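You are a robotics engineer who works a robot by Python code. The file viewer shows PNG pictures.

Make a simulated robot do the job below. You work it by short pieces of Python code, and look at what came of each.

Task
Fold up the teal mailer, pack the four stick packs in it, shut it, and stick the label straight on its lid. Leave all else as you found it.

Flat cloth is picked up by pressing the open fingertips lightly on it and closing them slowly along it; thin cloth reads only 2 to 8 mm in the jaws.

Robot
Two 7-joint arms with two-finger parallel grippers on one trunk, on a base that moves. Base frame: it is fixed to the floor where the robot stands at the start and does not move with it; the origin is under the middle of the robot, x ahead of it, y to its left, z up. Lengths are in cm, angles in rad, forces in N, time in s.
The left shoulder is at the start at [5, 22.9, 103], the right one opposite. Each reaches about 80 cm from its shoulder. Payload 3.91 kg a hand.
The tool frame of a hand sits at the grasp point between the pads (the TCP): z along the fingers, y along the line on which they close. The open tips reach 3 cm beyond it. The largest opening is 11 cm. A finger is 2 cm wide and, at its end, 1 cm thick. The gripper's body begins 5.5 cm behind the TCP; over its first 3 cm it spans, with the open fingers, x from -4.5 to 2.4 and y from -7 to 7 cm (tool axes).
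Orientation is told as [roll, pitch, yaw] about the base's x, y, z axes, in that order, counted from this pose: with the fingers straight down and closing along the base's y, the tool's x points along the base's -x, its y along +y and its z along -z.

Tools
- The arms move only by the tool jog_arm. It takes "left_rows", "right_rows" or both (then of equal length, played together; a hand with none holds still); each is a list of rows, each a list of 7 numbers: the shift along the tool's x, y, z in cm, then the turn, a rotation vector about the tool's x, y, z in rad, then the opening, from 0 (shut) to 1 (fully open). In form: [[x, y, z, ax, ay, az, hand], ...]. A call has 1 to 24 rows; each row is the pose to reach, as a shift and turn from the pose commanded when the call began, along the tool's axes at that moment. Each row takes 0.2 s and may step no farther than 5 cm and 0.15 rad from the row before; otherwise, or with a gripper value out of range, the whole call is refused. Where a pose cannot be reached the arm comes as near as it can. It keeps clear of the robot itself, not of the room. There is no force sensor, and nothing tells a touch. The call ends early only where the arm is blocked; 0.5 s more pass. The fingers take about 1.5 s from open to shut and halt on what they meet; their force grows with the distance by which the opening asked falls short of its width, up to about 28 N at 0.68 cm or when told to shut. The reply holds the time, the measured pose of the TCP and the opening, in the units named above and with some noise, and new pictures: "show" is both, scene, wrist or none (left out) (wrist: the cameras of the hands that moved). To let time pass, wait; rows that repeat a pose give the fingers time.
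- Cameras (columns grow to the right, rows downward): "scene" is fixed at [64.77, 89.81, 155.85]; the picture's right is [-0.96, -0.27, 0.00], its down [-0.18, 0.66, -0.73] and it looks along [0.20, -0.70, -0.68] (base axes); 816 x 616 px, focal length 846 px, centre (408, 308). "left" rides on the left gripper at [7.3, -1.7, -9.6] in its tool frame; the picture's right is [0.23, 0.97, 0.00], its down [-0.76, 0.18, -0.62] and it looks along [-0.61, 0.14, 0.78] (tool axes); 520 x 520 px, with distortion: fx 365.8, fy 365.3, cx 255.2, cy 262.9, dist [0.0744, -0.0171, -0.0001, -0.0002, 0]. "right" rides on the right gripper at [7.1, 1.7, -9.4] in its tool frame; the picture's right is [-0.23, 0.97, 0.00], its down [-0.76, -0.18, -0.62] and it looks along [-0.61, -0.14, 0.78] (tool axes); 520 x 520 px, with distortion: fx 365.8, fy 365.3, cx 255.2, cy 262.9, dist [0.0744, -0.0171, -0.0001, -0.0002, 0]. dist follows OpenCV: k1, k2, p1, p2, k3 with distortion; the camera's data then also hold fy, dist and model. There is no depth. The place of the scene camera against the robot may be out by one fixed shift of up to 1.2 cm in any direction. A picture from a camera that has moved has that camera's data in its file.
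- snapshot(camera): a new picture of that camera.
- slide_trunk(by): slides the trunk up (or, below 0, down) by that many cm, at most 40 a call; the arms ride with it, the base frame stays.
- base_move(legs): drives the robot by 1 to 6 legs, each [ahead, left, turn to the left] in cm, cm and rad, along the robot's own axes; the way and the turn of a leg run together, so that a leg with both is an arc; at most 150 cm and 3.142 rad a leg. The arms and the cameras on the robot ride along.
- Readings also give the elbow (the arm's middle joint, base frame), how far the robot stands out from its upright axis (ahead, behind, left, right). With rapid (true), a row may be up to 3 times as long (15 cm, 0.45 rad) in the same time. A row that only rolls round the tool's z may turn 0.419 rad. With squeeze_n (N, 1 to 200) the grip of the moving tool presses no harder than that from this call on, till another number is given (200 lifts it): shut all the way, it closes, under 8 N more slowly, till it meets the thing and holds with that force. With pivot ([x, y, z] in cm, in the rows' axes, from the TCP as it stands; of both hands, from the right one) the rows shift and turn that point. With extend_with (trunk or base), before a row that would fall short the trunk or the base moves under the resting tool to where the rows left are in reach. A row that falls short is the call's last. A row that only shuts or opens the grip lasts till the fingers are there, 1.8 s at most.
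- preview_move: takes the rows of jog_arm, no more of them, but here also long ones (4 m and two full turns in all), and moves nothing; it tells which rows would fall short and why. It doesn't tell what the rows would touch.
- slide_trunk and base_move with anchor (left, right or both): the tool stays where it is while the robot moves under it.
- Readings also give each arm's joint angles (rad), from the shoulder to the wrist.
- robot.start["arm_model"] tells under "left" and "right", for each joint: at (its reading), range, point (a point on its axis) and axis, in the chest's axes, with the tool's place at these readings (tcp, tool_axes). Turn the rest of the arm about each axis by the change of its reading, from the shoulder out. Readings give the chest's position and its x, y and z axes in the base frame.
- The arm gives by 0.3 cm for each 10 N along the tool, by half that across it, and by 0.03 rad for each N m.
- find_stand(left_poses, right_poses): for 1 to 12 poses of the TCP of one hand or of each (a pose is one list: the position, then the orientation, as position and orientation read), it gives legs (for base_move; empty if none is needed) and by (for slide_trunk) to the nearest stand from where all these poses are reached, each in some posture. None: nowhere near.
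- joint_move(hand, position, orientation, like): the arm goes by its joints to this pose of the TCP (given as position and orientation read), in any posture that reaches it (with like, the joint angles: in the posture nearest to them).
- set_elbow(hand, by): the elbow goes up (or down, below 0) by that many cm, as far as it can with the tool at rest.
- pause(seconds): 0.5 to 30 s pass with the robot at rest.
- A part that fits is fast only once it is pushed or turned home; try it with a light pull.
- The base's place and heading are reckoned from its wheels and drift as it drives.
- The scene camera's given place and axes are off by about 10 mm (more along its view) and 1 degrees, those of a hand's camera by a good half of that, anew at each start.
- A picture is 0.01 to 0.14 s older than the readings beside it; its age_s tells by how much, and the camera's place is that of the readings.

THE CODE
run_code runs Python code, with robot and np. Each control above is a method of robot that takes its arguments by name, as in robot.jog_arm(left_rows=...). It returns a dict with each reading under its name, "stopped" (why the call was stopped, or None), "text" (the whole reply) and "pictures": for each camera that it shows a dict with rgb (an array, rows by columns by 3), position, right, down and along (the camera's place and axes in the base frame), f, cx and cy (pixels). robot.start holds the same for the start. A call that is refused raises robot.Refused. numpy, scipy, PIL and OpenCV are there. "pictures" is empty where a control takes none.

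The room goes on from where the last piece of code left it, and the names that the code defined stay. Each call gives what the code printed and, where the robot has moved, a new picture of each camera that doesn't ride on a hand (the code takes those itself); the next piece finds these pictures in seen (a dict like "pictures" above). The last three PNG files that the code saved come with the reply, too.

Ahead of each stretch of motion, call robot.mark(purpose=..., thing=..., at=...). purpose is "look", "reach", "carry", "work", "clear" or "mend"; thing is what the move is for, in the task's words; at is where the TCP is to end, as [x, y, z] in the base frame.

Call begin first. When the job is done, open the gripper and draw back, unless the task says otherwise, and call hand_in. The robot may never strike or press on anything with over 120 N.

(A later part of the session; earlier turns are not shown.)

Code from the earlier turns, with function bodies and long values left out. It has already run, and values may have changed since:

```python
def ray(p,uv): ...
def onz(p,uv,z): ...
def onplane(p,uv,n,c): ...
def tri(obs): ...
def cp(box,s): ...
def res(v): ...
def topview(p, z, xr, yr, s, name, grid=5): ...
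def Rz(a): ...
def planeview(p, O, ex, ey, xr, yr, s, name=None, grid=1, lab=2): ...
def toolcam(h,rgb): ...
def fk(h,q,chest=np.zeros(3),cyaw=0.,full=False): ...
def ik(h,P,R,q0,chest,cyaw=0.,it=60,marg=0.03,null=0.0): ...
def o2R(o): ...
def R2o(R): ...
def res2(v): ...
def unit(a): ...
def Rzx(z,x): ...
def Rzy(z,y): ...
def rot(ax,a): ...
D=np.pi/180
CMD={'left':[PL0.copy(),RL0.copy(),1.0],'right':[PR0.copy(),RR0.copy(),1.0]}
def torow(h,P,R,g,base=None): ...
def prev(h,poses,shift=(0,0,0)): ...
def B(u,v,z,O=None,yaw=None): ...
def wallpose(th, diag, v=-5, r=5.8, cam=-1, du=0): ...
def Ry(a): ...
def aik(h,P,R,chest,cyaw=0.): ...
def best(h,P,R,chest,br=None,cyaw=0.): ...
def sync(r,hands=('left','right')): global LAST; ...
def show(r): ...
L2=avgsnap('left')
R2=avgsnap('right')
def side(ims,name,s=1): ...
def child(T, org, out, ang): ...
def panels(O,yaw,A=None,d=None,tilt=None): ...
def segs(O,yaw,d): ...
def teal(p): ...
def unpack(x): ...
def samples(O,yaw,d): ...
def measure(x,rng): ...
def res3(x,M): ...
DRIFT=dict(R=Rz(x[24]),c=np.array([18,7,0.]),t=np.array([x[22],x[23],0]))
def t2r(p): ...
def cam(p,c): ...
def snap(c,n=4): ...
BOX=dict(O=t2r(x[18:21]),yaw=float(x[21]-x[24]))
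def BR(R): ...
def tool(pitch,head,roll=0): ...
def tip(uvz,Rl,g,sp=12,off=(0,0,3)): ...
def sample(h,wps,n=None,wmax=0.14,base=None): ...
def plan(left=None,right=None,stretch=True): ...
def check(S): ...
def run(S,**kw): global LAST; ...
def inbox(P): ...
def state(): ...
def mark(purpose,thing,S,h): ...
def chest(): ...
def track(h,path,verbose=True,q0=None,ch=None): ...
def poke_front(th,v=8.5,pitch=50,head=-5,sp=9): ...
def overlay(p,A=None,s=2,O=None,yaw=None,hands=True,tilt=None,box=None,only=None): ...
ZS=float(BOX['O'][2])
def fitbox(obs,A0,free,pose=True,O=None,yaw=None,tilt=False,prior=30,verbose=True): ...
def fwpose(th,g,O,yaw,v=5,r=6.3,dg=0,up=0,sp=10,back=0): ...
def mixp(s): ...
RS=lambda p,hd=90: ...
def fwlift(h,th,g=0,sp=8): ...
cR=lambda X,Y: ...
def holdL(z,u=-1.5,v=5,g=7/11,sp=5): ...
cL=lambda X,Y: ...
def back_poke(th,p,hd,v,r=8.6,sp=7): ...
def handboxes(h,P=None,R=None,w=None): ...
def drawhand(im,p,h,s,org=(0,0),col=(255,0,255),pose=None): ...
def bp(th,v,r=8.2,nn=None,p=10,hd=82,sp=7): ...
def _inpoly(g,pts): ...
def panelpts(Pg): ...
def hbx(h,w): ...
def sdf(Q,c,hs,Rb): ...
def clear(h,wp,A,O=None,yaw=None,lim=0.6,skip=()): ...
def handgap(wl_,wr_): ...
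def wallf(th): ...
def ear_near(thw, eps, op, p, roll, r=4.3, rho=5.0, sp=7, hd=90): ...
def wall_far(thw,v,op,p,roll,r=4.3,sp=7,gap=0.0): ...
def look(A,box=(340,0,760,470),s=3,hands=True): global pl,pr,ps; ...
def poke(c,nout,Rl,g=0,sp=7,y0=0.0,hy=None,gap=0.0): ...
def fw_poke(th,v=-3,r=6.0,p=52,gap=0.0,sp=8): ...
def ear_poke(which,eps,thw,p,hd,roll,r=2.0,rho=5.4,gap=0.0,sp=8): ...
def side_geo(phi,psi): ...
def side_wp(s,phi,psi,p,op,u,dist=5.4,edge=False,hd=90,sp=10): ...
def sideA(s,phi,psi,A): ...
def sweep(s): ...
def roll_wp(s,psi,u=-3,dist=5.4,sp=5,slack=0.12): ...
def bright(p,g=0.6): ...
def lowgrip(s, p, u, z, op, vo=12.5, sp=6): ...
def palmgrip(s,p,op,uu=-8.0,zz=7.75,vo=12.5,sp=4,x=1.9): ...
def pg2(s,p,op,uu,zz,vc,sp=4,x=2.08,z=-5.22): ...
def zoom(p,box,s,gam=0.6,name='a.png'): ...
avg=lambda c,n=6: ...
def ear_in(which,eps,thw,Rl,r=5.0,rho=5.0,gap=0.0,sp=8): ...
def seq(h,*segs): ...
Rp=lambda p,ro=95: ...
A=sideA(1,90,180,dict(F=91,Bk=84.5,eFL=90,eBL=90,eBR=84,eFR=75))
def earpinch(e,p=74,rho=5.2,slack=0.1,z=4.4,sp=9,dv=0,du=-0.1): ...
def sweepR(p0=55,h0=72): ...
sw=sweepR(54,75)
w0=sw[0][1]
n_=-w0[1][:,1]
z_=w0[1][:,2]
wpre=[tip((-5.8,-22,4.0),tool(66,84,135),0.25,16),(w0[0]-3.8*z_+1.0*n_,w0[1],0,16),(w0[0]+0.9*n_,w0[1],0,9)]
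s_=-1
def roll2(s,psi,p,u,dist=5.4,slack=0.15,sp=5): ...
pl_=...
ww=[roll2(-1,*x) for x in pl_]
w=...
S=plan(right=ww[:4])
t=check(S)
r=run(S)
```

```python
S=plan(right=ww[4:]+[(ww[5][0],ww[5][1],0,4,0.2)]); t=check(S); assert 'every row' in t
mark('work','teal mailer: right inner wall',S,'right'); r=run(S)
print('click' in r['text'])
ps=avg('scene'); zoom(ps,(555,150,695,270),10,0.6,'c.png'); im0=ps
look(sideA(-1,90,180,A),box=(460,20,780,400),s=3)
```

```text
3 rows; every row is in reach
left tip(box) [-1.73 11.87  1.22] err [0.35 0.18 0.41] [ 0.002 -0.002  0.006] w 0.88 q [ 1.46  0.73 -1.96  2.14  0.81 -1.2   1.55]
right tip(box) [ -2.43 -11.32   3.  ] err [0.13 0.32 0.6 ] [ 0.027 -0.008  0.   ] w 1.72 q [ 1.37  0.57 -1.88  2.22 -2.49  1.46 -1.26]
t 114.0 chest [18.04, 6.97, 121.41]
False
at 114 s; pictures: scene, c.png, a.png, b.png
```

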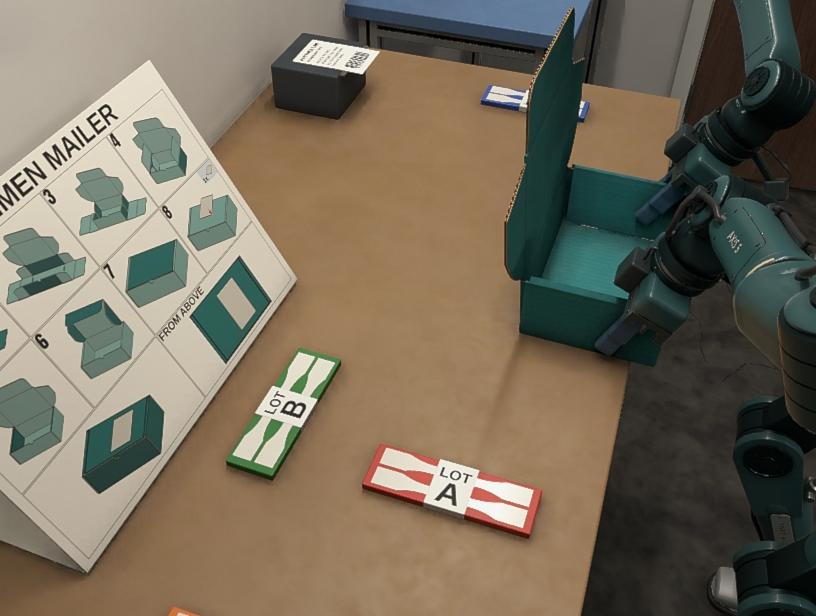

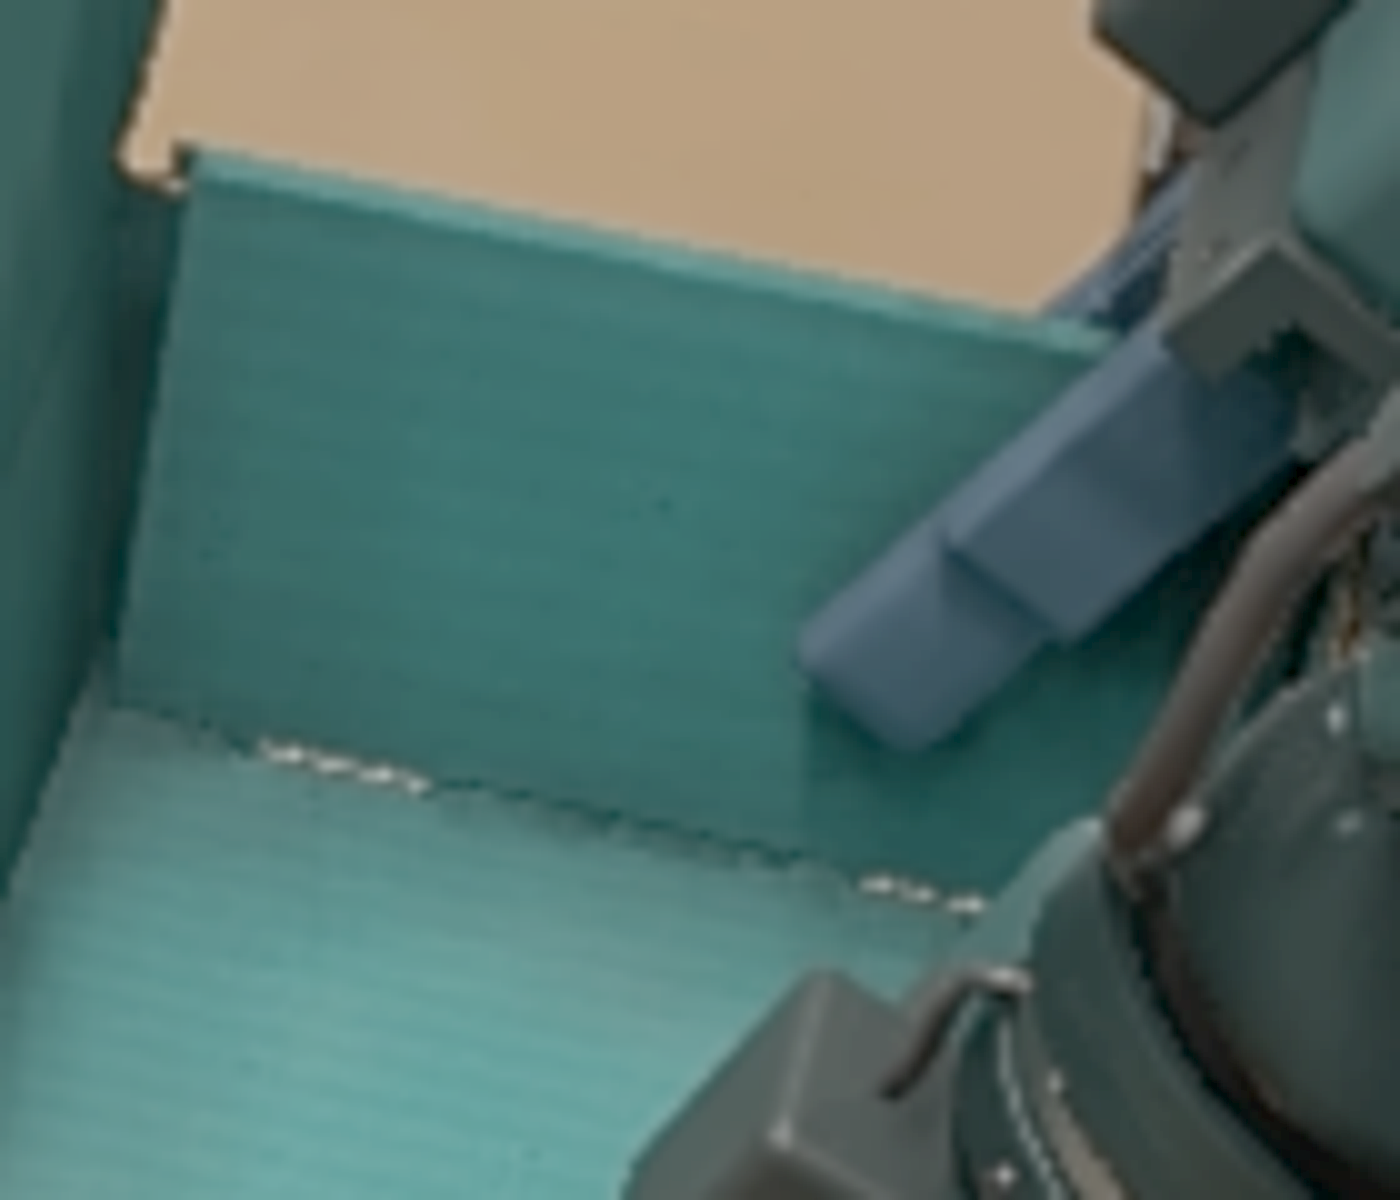

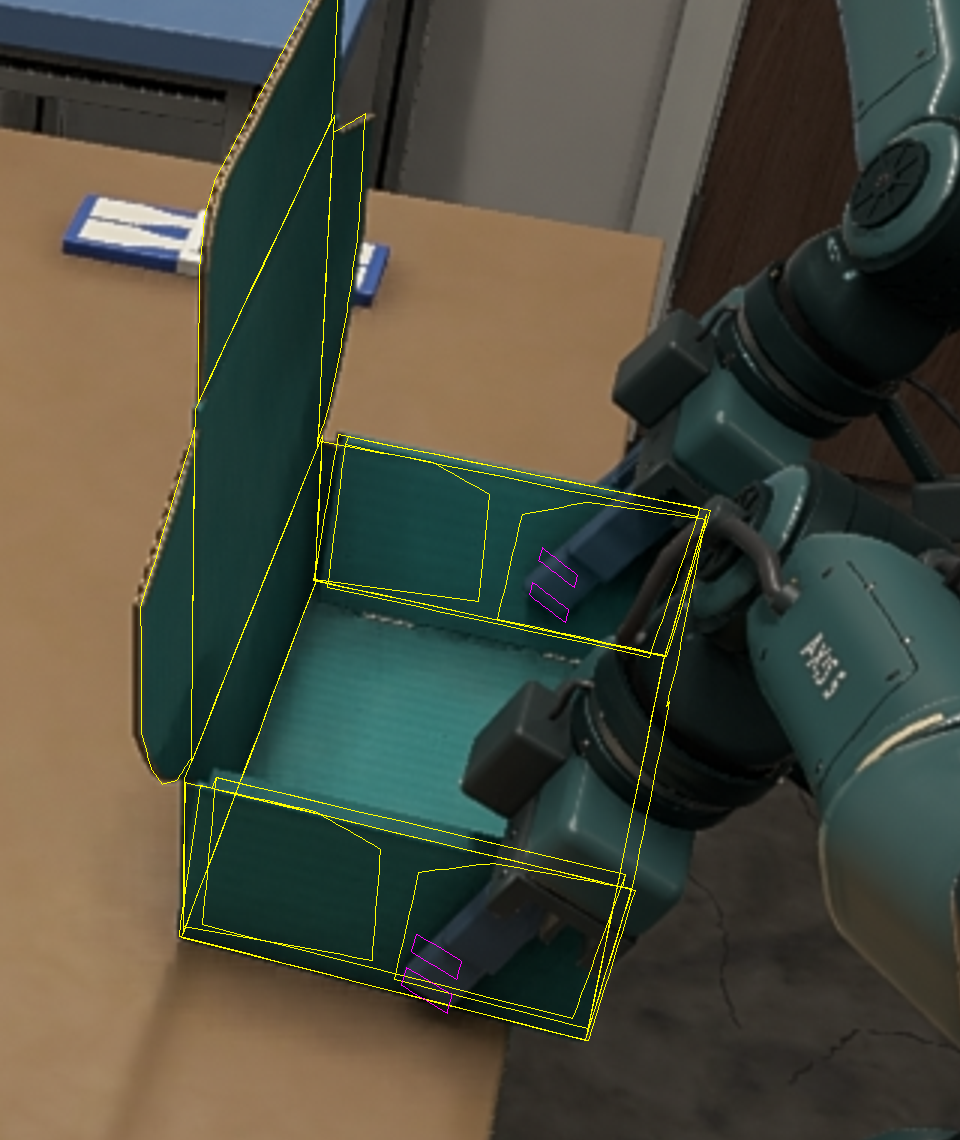

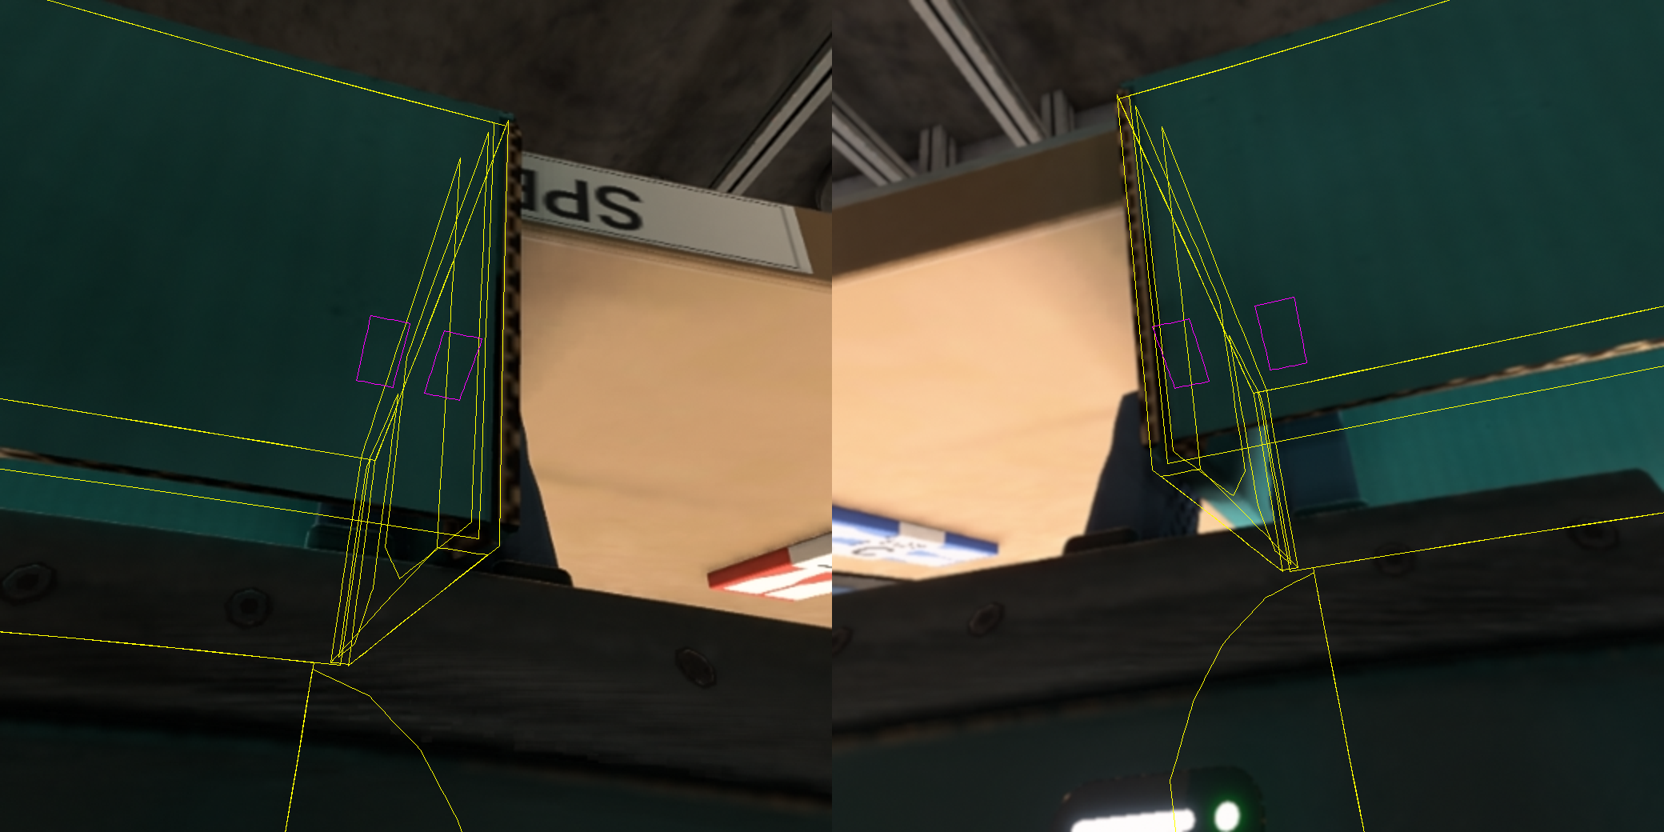

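```python
P,R,g=CMD['right']
S=plan(right=[(P+np.array([0,0,0.75]),R,0,2,0.4),(P+np.array([0,0,0.75]),R,0,2,0.2)])
mark('work','teal mailer: right inner wall',S,'right'); r=run(S)
print('click' in r['text'])
ps=avg('scene'); zoom(ps,(555,150,695,270),10,0.6,'c.png')
```

```text
left tip(box) [-1.88 11.79  1.08] err [0.19 0.11 0.27] [ 0.002 -0.002  0.006] w 0.88 q [ 1.46  0.74 -1.96  2.14  0.81 -1.2   1.55]
right tip(box) [ -2.43 -11.74   3.25] err [ 0.13 -0.01  0.11] [-0.002  0.002 -0.007] w 0.86 q [ 1.38  0.56 -1.88  2.22 -2.46  1.49 -1.28]
t 115.2 chest [18.09, 6.89, 121.41]
False
at 115 s; pictures: scene, c.png
```

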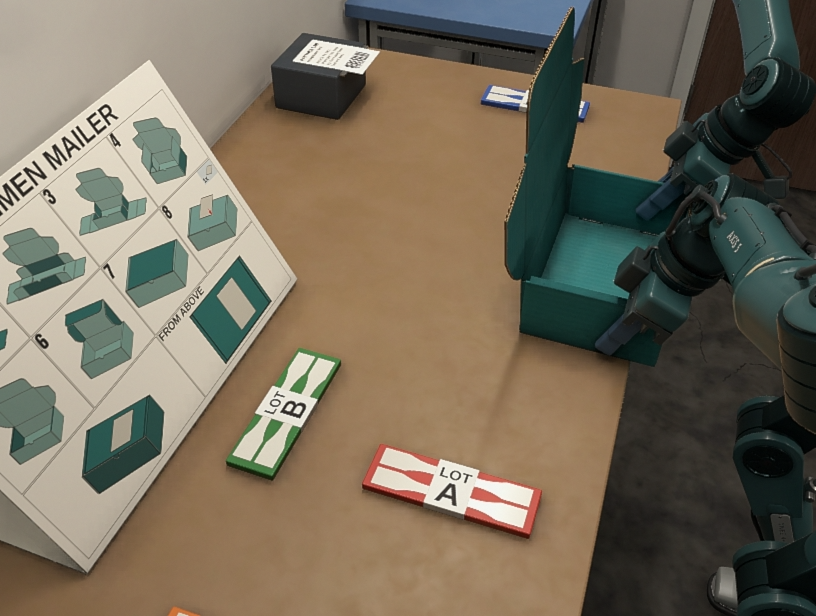

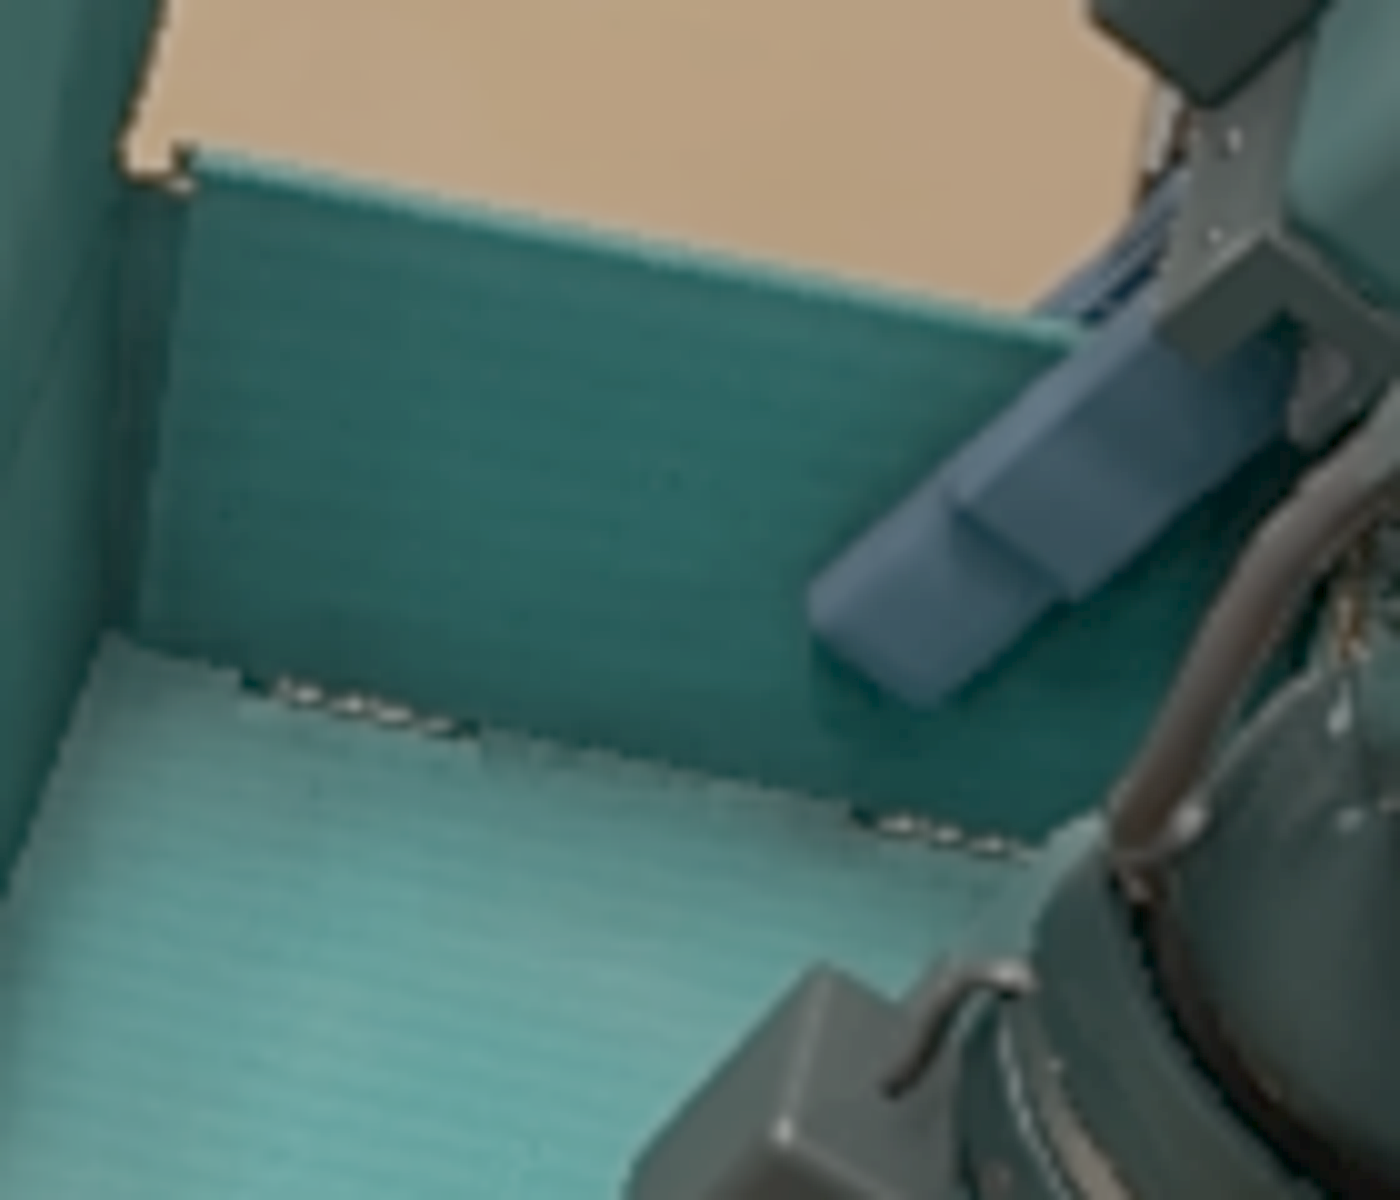

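```python
ps_before=ps
uvec=BR(np.eye(3))[:,0]; d_=6.0*uvec; up=np.array([0,0,1.])
W_={}
for h,dz in (('left',0.45),('right',0.3)):
    P,R,g=CMD[h]; W_[h]=[(P+0.15*d_+dz*up,R,0,7,0.2),(P+0.85*d_+dz*up,R,0,9,0.6),(P+d_,R,0,7,0.2)]
S=plan(**W_); t=check(S); assert 'every row' in t
mark('carry','teal mailer: onto the table',S,'right'); r=run(S)
BOX['O']=BOX['O']+d_
ps=avg('scene'); ps_before=ps; zoom(ps,(505,140,645,260),10,0.6,'c.png')
A=sideA(-1,90,180,A); A['Bk']=86; look(A,box=(420,20,740,400),s=3)
```

```text
5 rows; every row is in reach
left tip(box) [ 3.95 11.78  1.17] err [0.02 0.11 0.36] [ 0.002 -0.002  0.009] w 0.88 q [ 1.48  0.66 -1.93  1.92  0.92 -1.11  1.41]
right tip(box) [  3.54 -11.68   3.17] err [0.1  0.04 0.03] [-0.002  0.002 -0.002] w 0.86 q [ 1.43  0.56 -1.86  2.03 -2.39  1.35 -1.42]
t 116.7 chest [18.08, 6.92, 121.46]
at 117 s; pictures: scene, c.png, a.png, b.png
```

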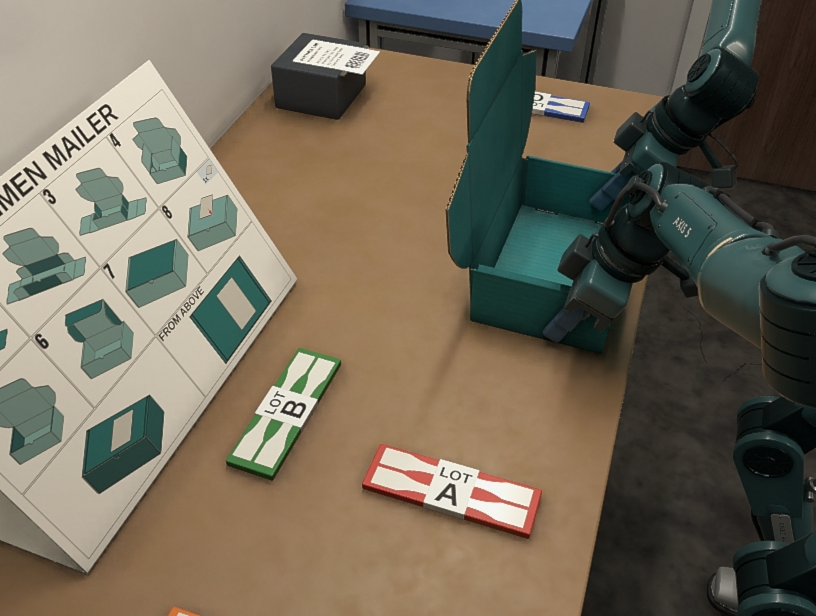

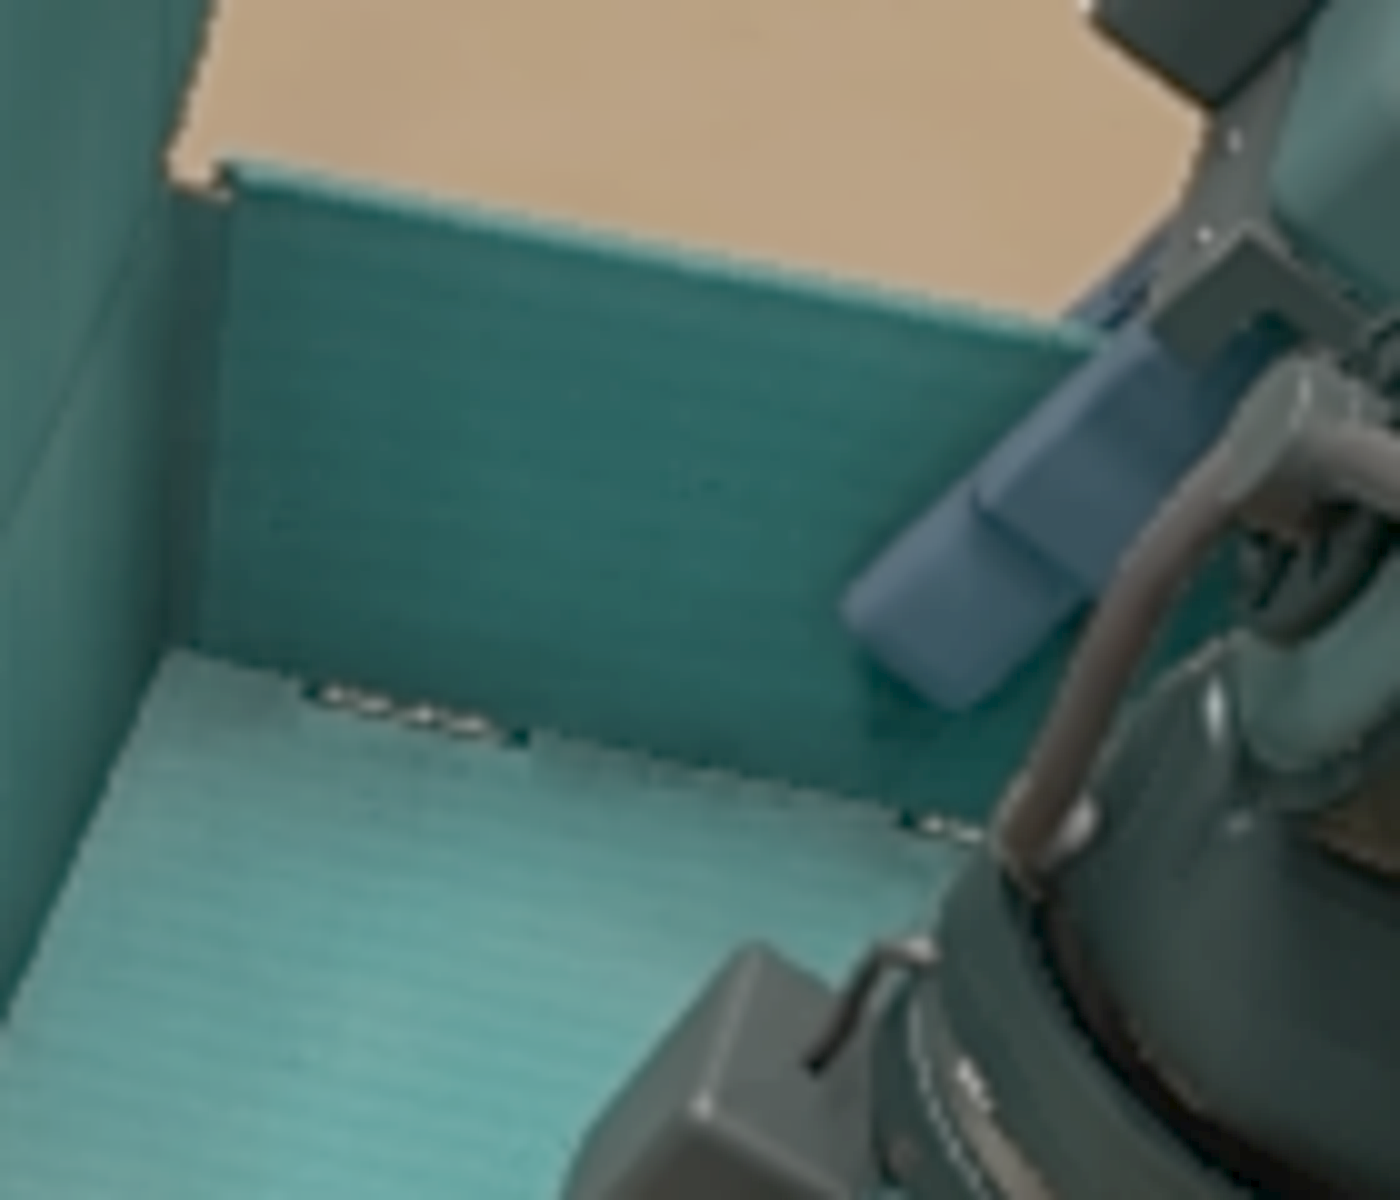

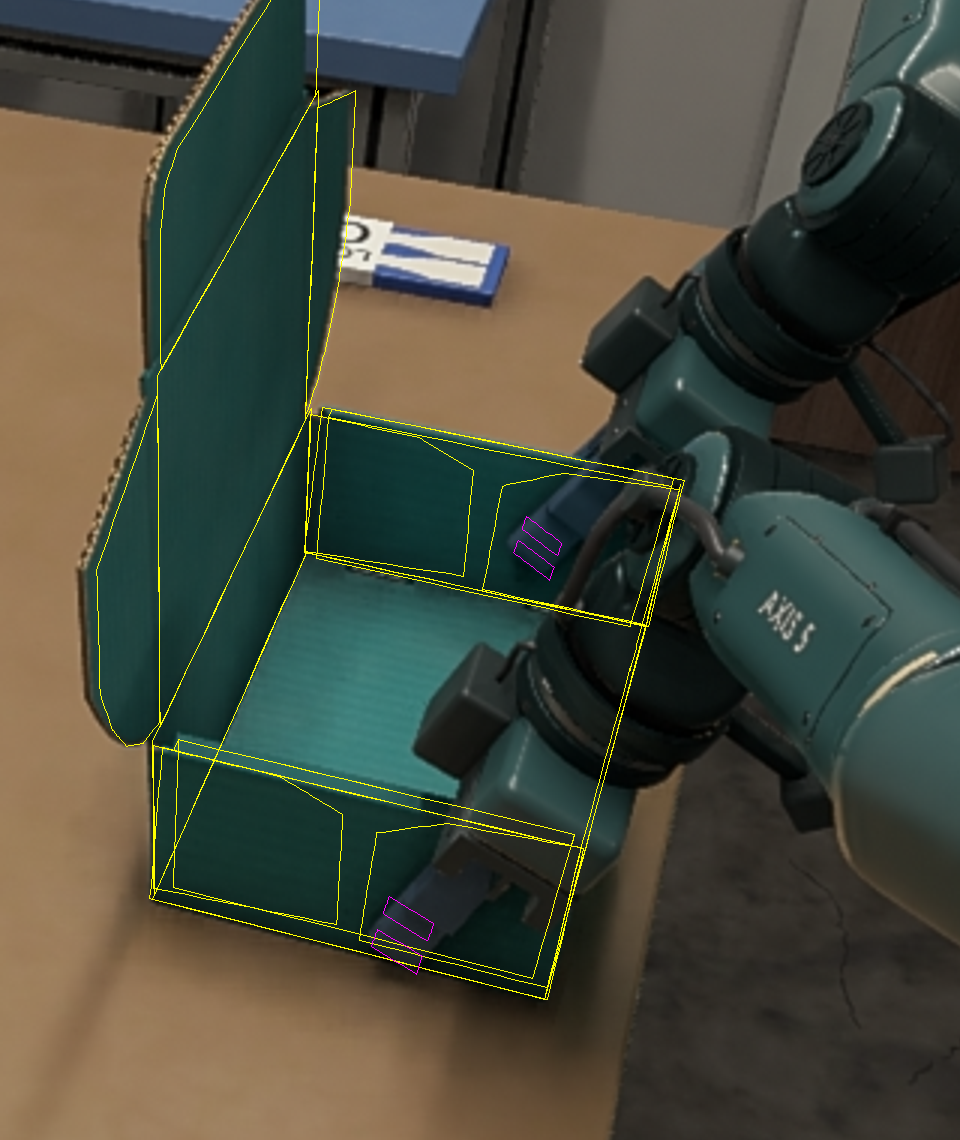

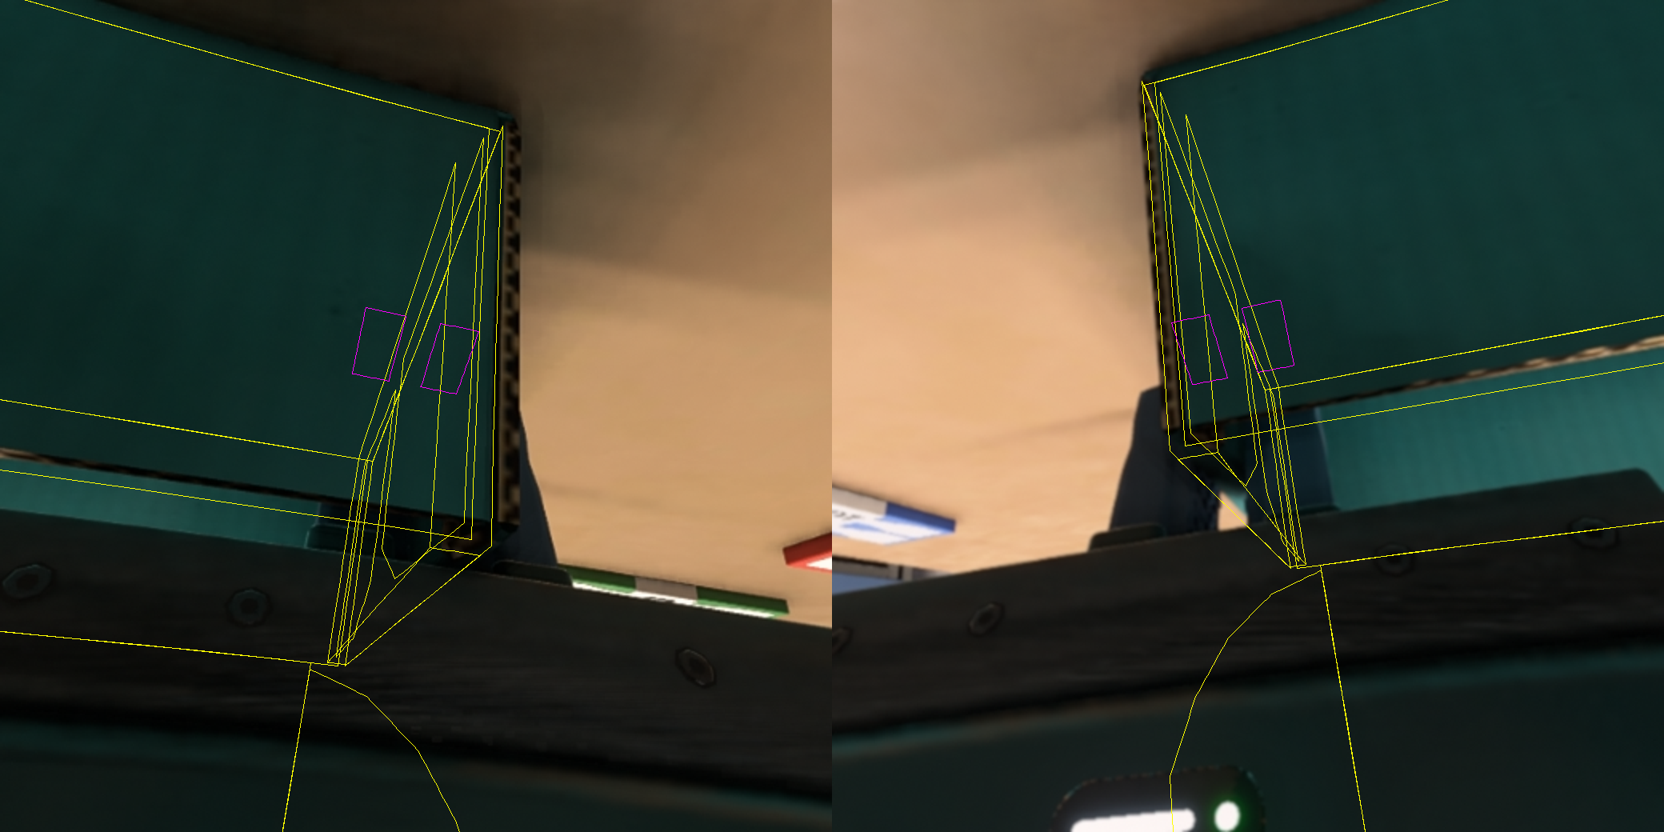

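```python
R60=tool(60,0,0); P,R,g=CMD['right']; t0=inbox(P+R@np.array([0,0,3.])); print(t0.round(2))
wr=[tip(t0,R60,1.12/11,3)+(0.2,),tip((-0.3,-11.72,2.5),R60,1.12/11,5),tip((-0.3,-11.72,0.95),R60,1.12/11,3)]
print(clear('right',wr[-1],A))
S=plan(right=wr); t=check(S); assert 'every row' in t
mark('work','teal mailer: right inner wall',S,'right'); r=run(S)
print('click' in r['text'])
ps=avg('scene'); side([zoom(ps_before,(515,145,605,235),9,0.6,None),zoom(ps,(515,145,605,235),9,0.6,None)],'c.png',1)
```

```text
[ -2.56 -11.72   3.14]
tip-/fl 0.5, tip+/fl 0.5, tip-/eFR 0.2, fin-/eFR 0.3, tip+/eFR 0.6, fin+/eFR 0.6, rail/eFR -0.3, tip-/eBR 0.3, tip+/eBR 0.6, tip-/oR -0.1, fin-/oR -0.1, rail/oR -0.6, fin-/sR 0.1, fin+/sR 0.1, rail/sR -0.7, tip+/iR -0.0, fin+/iR -0.0, rail/iR -0.6
6 rows; every row is in reach
left tip(box) [-1.86 11.84  1.19] err [0.22 0.12 0.39] [ 0.008 -0.001  0.02 ] w 0.9 q [ 1.48  0.66 -1.93  1.92  0.93 -1.12  1.42]
right tip(box) [ -0.24 -11.4    1.76] err [0.08 0.29 0.81] [ 0.008 -0.002  0.002] w 1.22 q [ 1.4   0.55 -1.87  1.93 -2.4   1.27 -1.46]
t 118.3 chest [18.17, 6.96, 121.57]
False
at 118 s; pictures: scene, c.png
```

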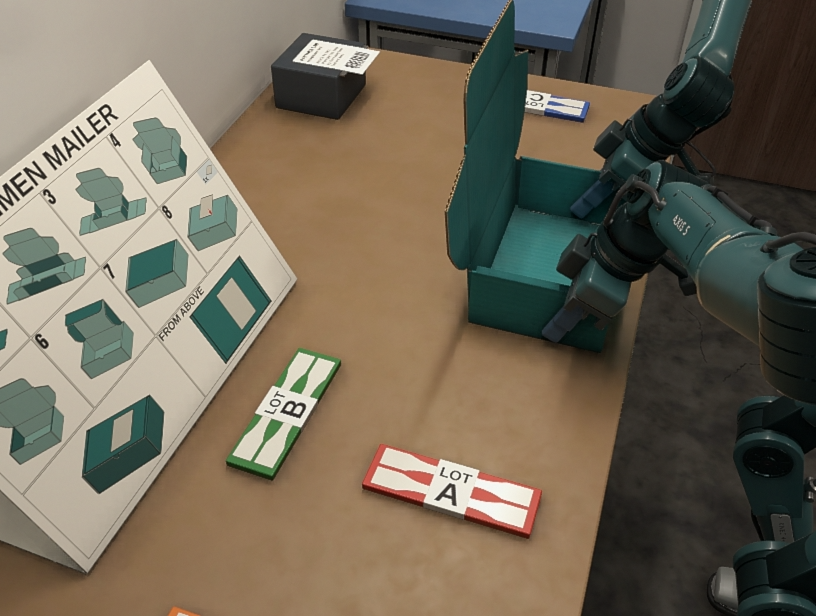

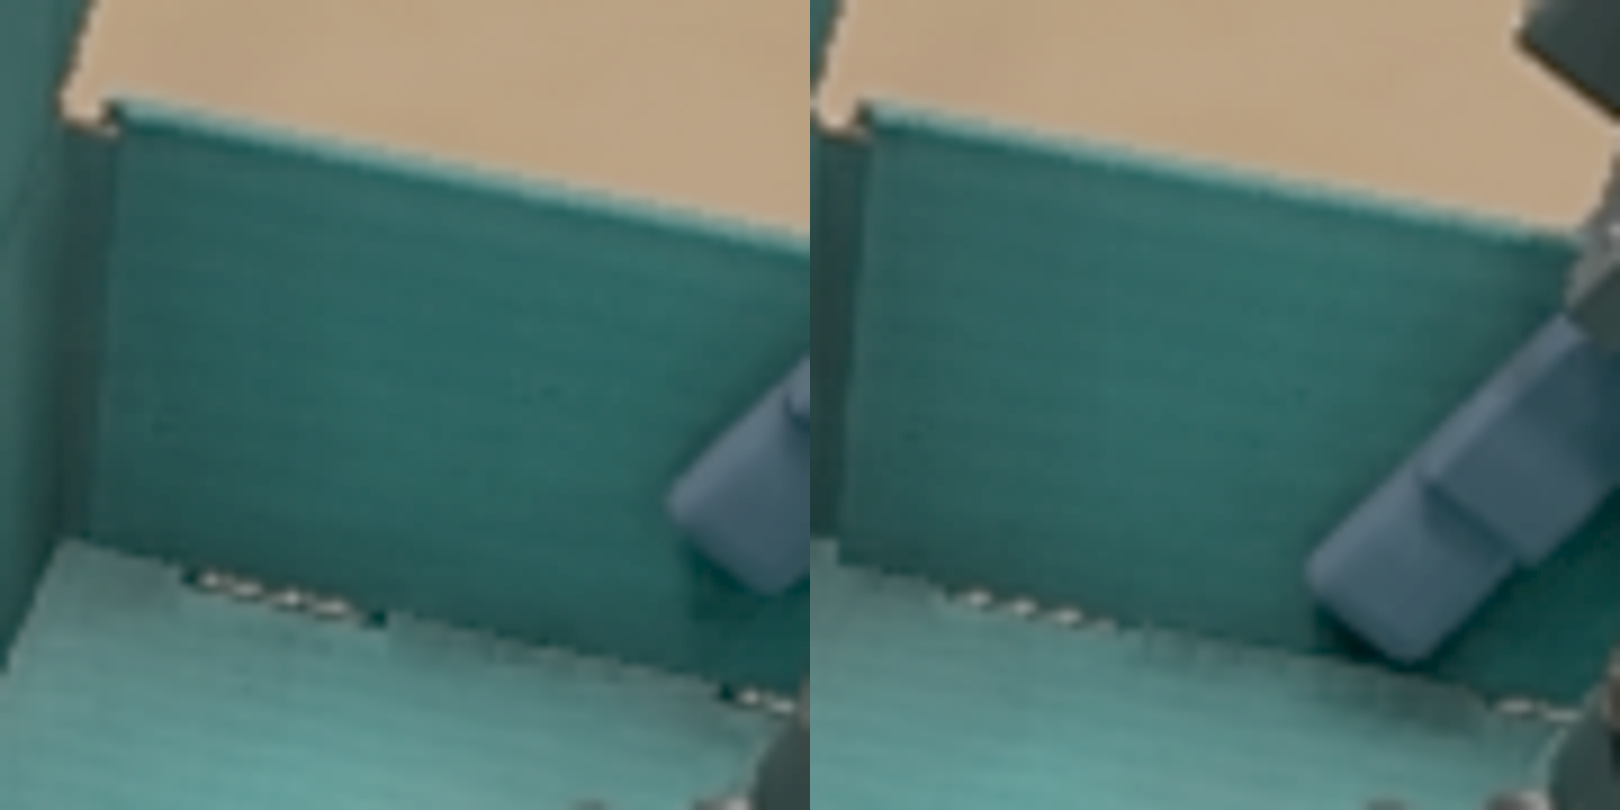

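```python
wr=[tip((-0.55,-11.55,1.8),R60,1.12/11,4)]
wr.append((wr[0][0],wr[0][1],0,4,0.2))
S=seq('right',wr[:1]); S['right'].append(wr[1][:3])
mark('mend','teal mailer: right inner wall',S,'right'); r=run(S,squeeze_n=15)
ps1=avg('scene')
S=plan(right=[tip((-0.55,-11.55,0.55),R60,0,2.2)])
mark('work','teal mailer: right inner wall',S,'right'); r=run(S)
print('click' in r['text'])
ps=avg('scene'); side([zoom(ps1,(510,145,600,235),9,0.6,None),zoom(ps,(510,145,600,235),9,0.6,None)],'c.png',1)
```

```text
left tip(box) [-1.86 11.81  1.21] err [0.21 0.11 0.4 ] [ 0.004 -0.002  0.014] w 0.9 q [ 1.48  0.66 -1.93  1.92  0.92 -1.11  1.41]
right tip(box) [ -0.53 -11.7    1.77] err [ 0.02 -0.16 -0.03] [0.004 0.004 0.003] w 0.91 q [ 1.41  0.55 -1.87  1.95 -2.39  1.29 -1.46]
t 119.6 chest [18.23, 6.87, 121.44]
left tip(box) [-1.89 11.84  1.2 ] err [0.19 0.13 0.4 ] [ 0.007 -0.001  0.018] w 0.9 q [ 1.48  0.66 -1.93  1.92  0.93 -1.12  1.41]
right tip(box) [ -0.32 -11.55   1.73] err [ 0.25 -0.03  1.19] [0.002 0.005 0.006] w 0.9 q [ 1.4   0.55 -1.87  1.94 -2.39  1.28 -1.47]
t 120.3 chest [18.11, 6.87, 121.46]
False
at 121 s; pictures: scene, c.png
```

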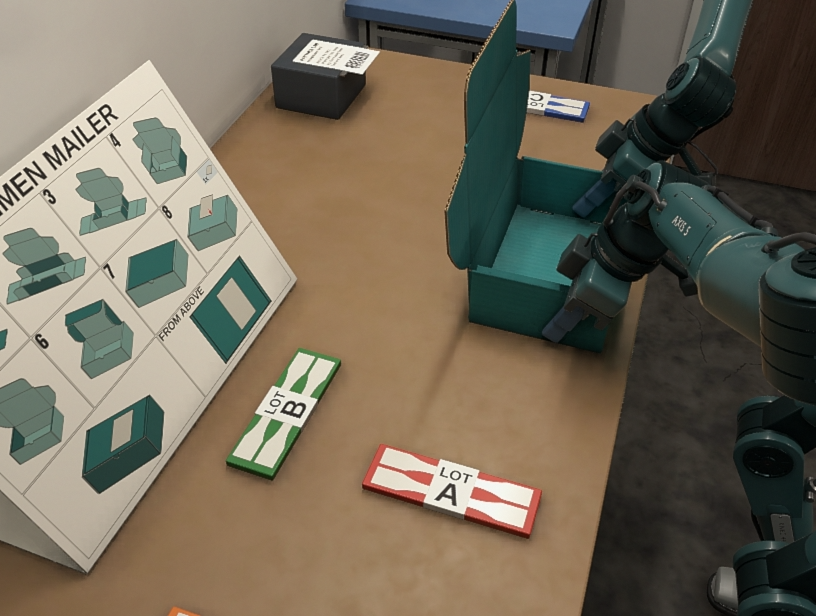

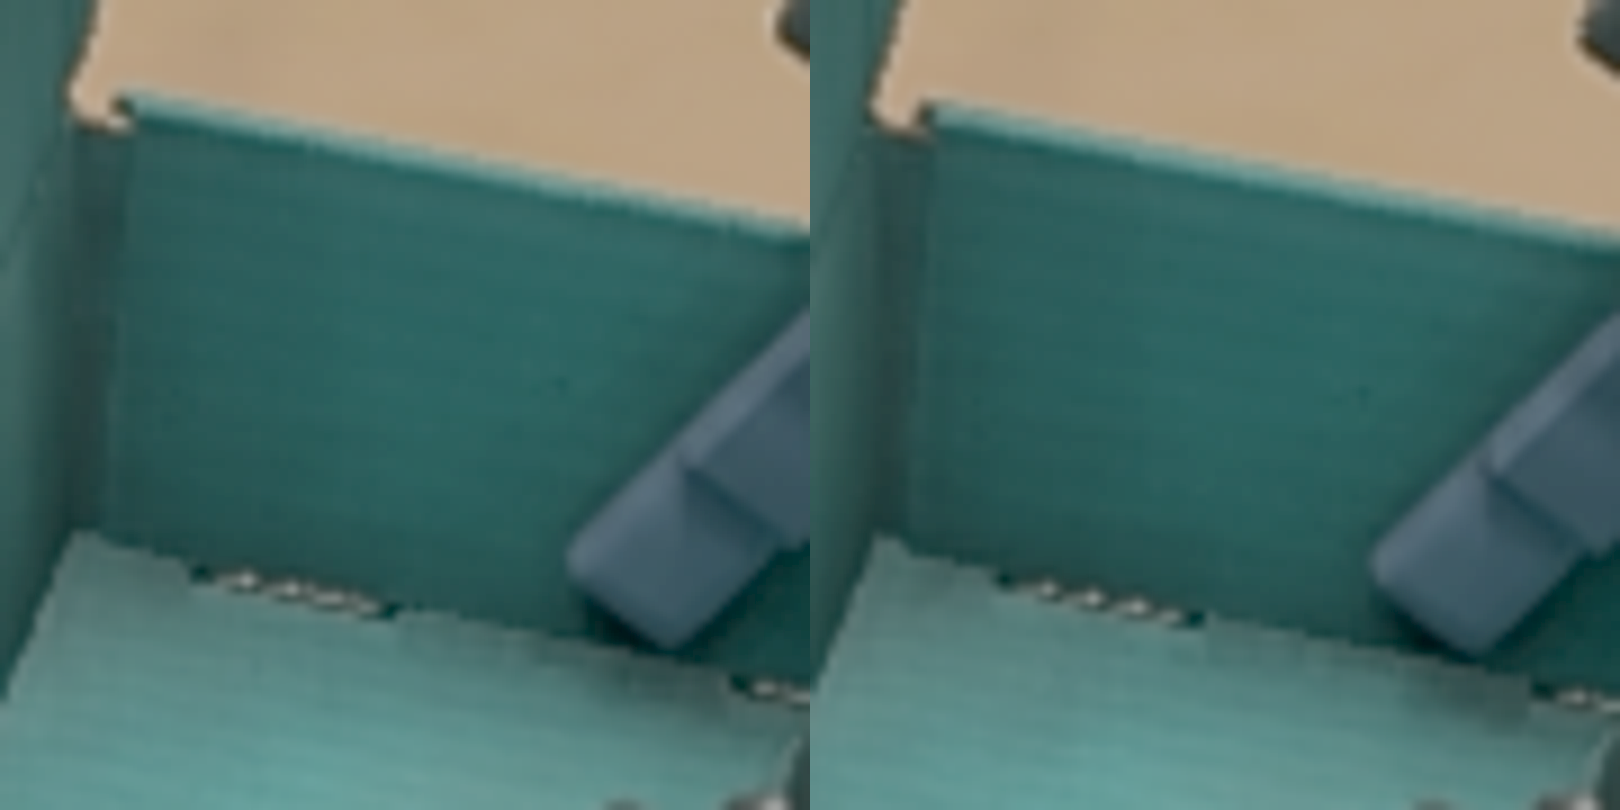

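```python
S=plan(right=[tip((-0.55,-11.6,1.75),R60,0,4),tip((-0.7,-11.15,2.3),R60,2.6/11,3)])
mark('clear','teal mailer: right inner wall',S,'right'); r=run(S,squeeze_n=200)
ps2=ps; ps=avg('scene'); side([zoom(ps2,(510,145,600,235),9,0.6,None),zoom(ps,(510,145,600,235),9,0.6,None)],'c.png',1)
```

```text
left tip(box) [-2.03 11.8   1.14] err [0.05 0.14 0.34] [ 0.    -0.    -0.003] w 0.89 q [ 1.49  0.67 -1.93  1.92  0.93 -1.1   1.4 ]
right tip(box) [ -0.67 -11.12   2.42] err [0.04 0.02 0.12] [0.001 0.003 0.002] w 2.63 q [ 1.42  0.54 -1.86  1.95 -2.38  1.31 -1.46]
t 121.6 chest [18.18, 7.05, 121.4]
at 122 s; pictures: scene, c.png
```

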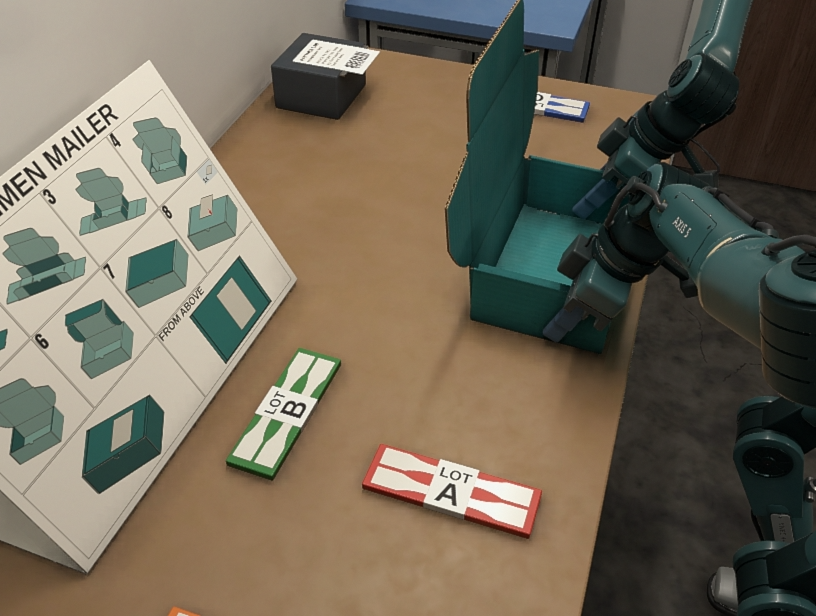

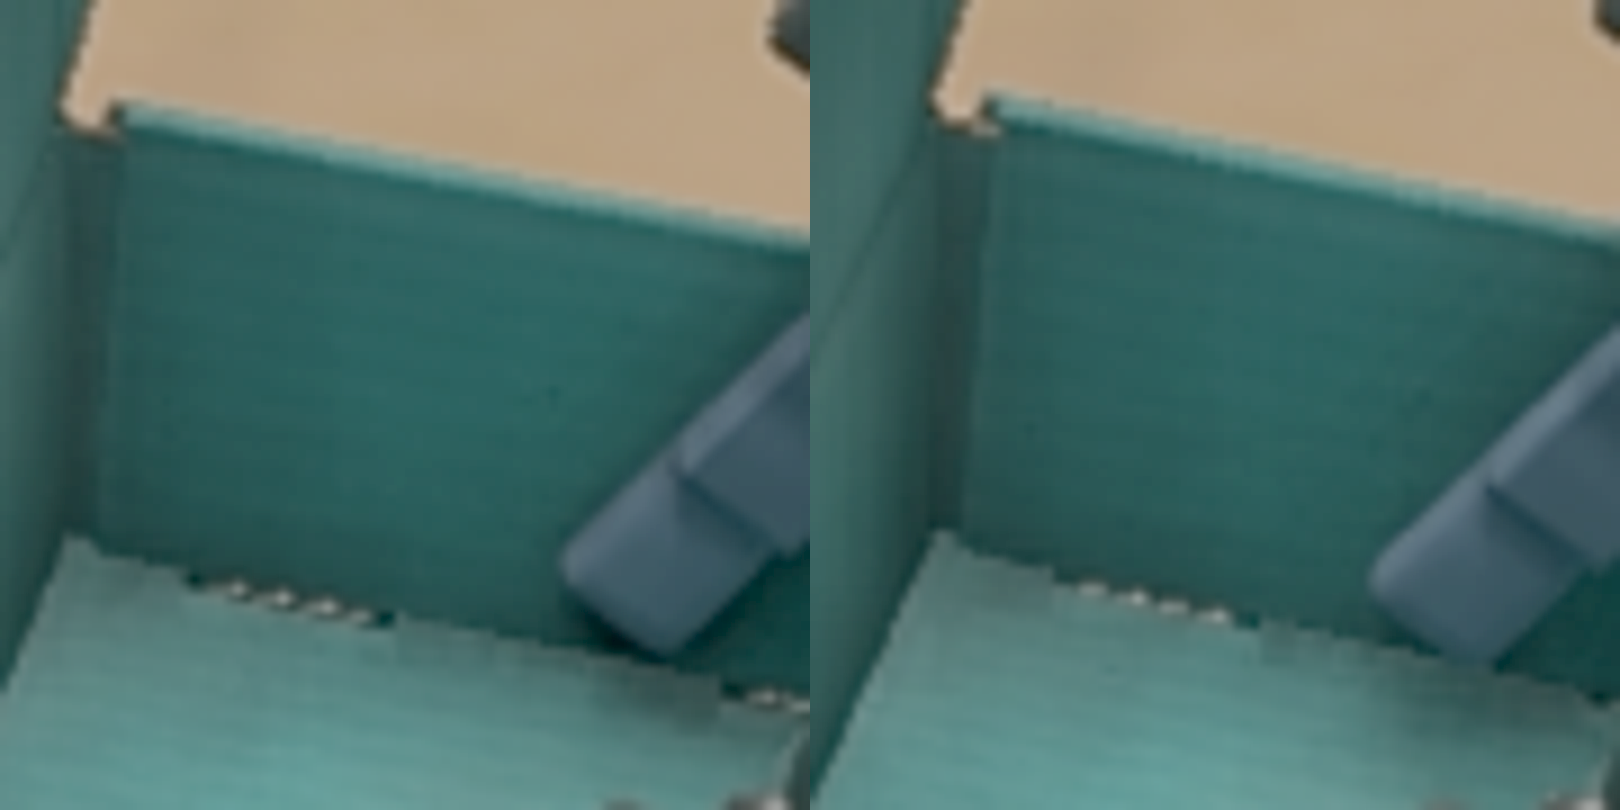

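```python
print(DRIFT)
ps=avg('scene',8)
zoom(ps,(210,335,560,616),4,0.8,'a.png')
side([zoom(ps,(262,22,392,127),6,0.7,None),zoom(ps,(470,70,600,175),6,0.7,None)],'b.png',1)
side([zoom(L2,(0,0,520,520),2,0.8,None),zoom(R2,(0,0,520,520),2,0.8,None)],'c.png',0.85)
```

```text
{'R': array([[ 1.   ,  0.002,  0.   ],
       [-0.002,  1.   , -0.   ],
       [-0.   ,  0.   ,  1.   ]]), 'c': array([18.,  7.,  0.]), 't': array([-0.056,  0.278, -0.25 ])}
at 122 s; pictures: a.png, b.png, c.png
```

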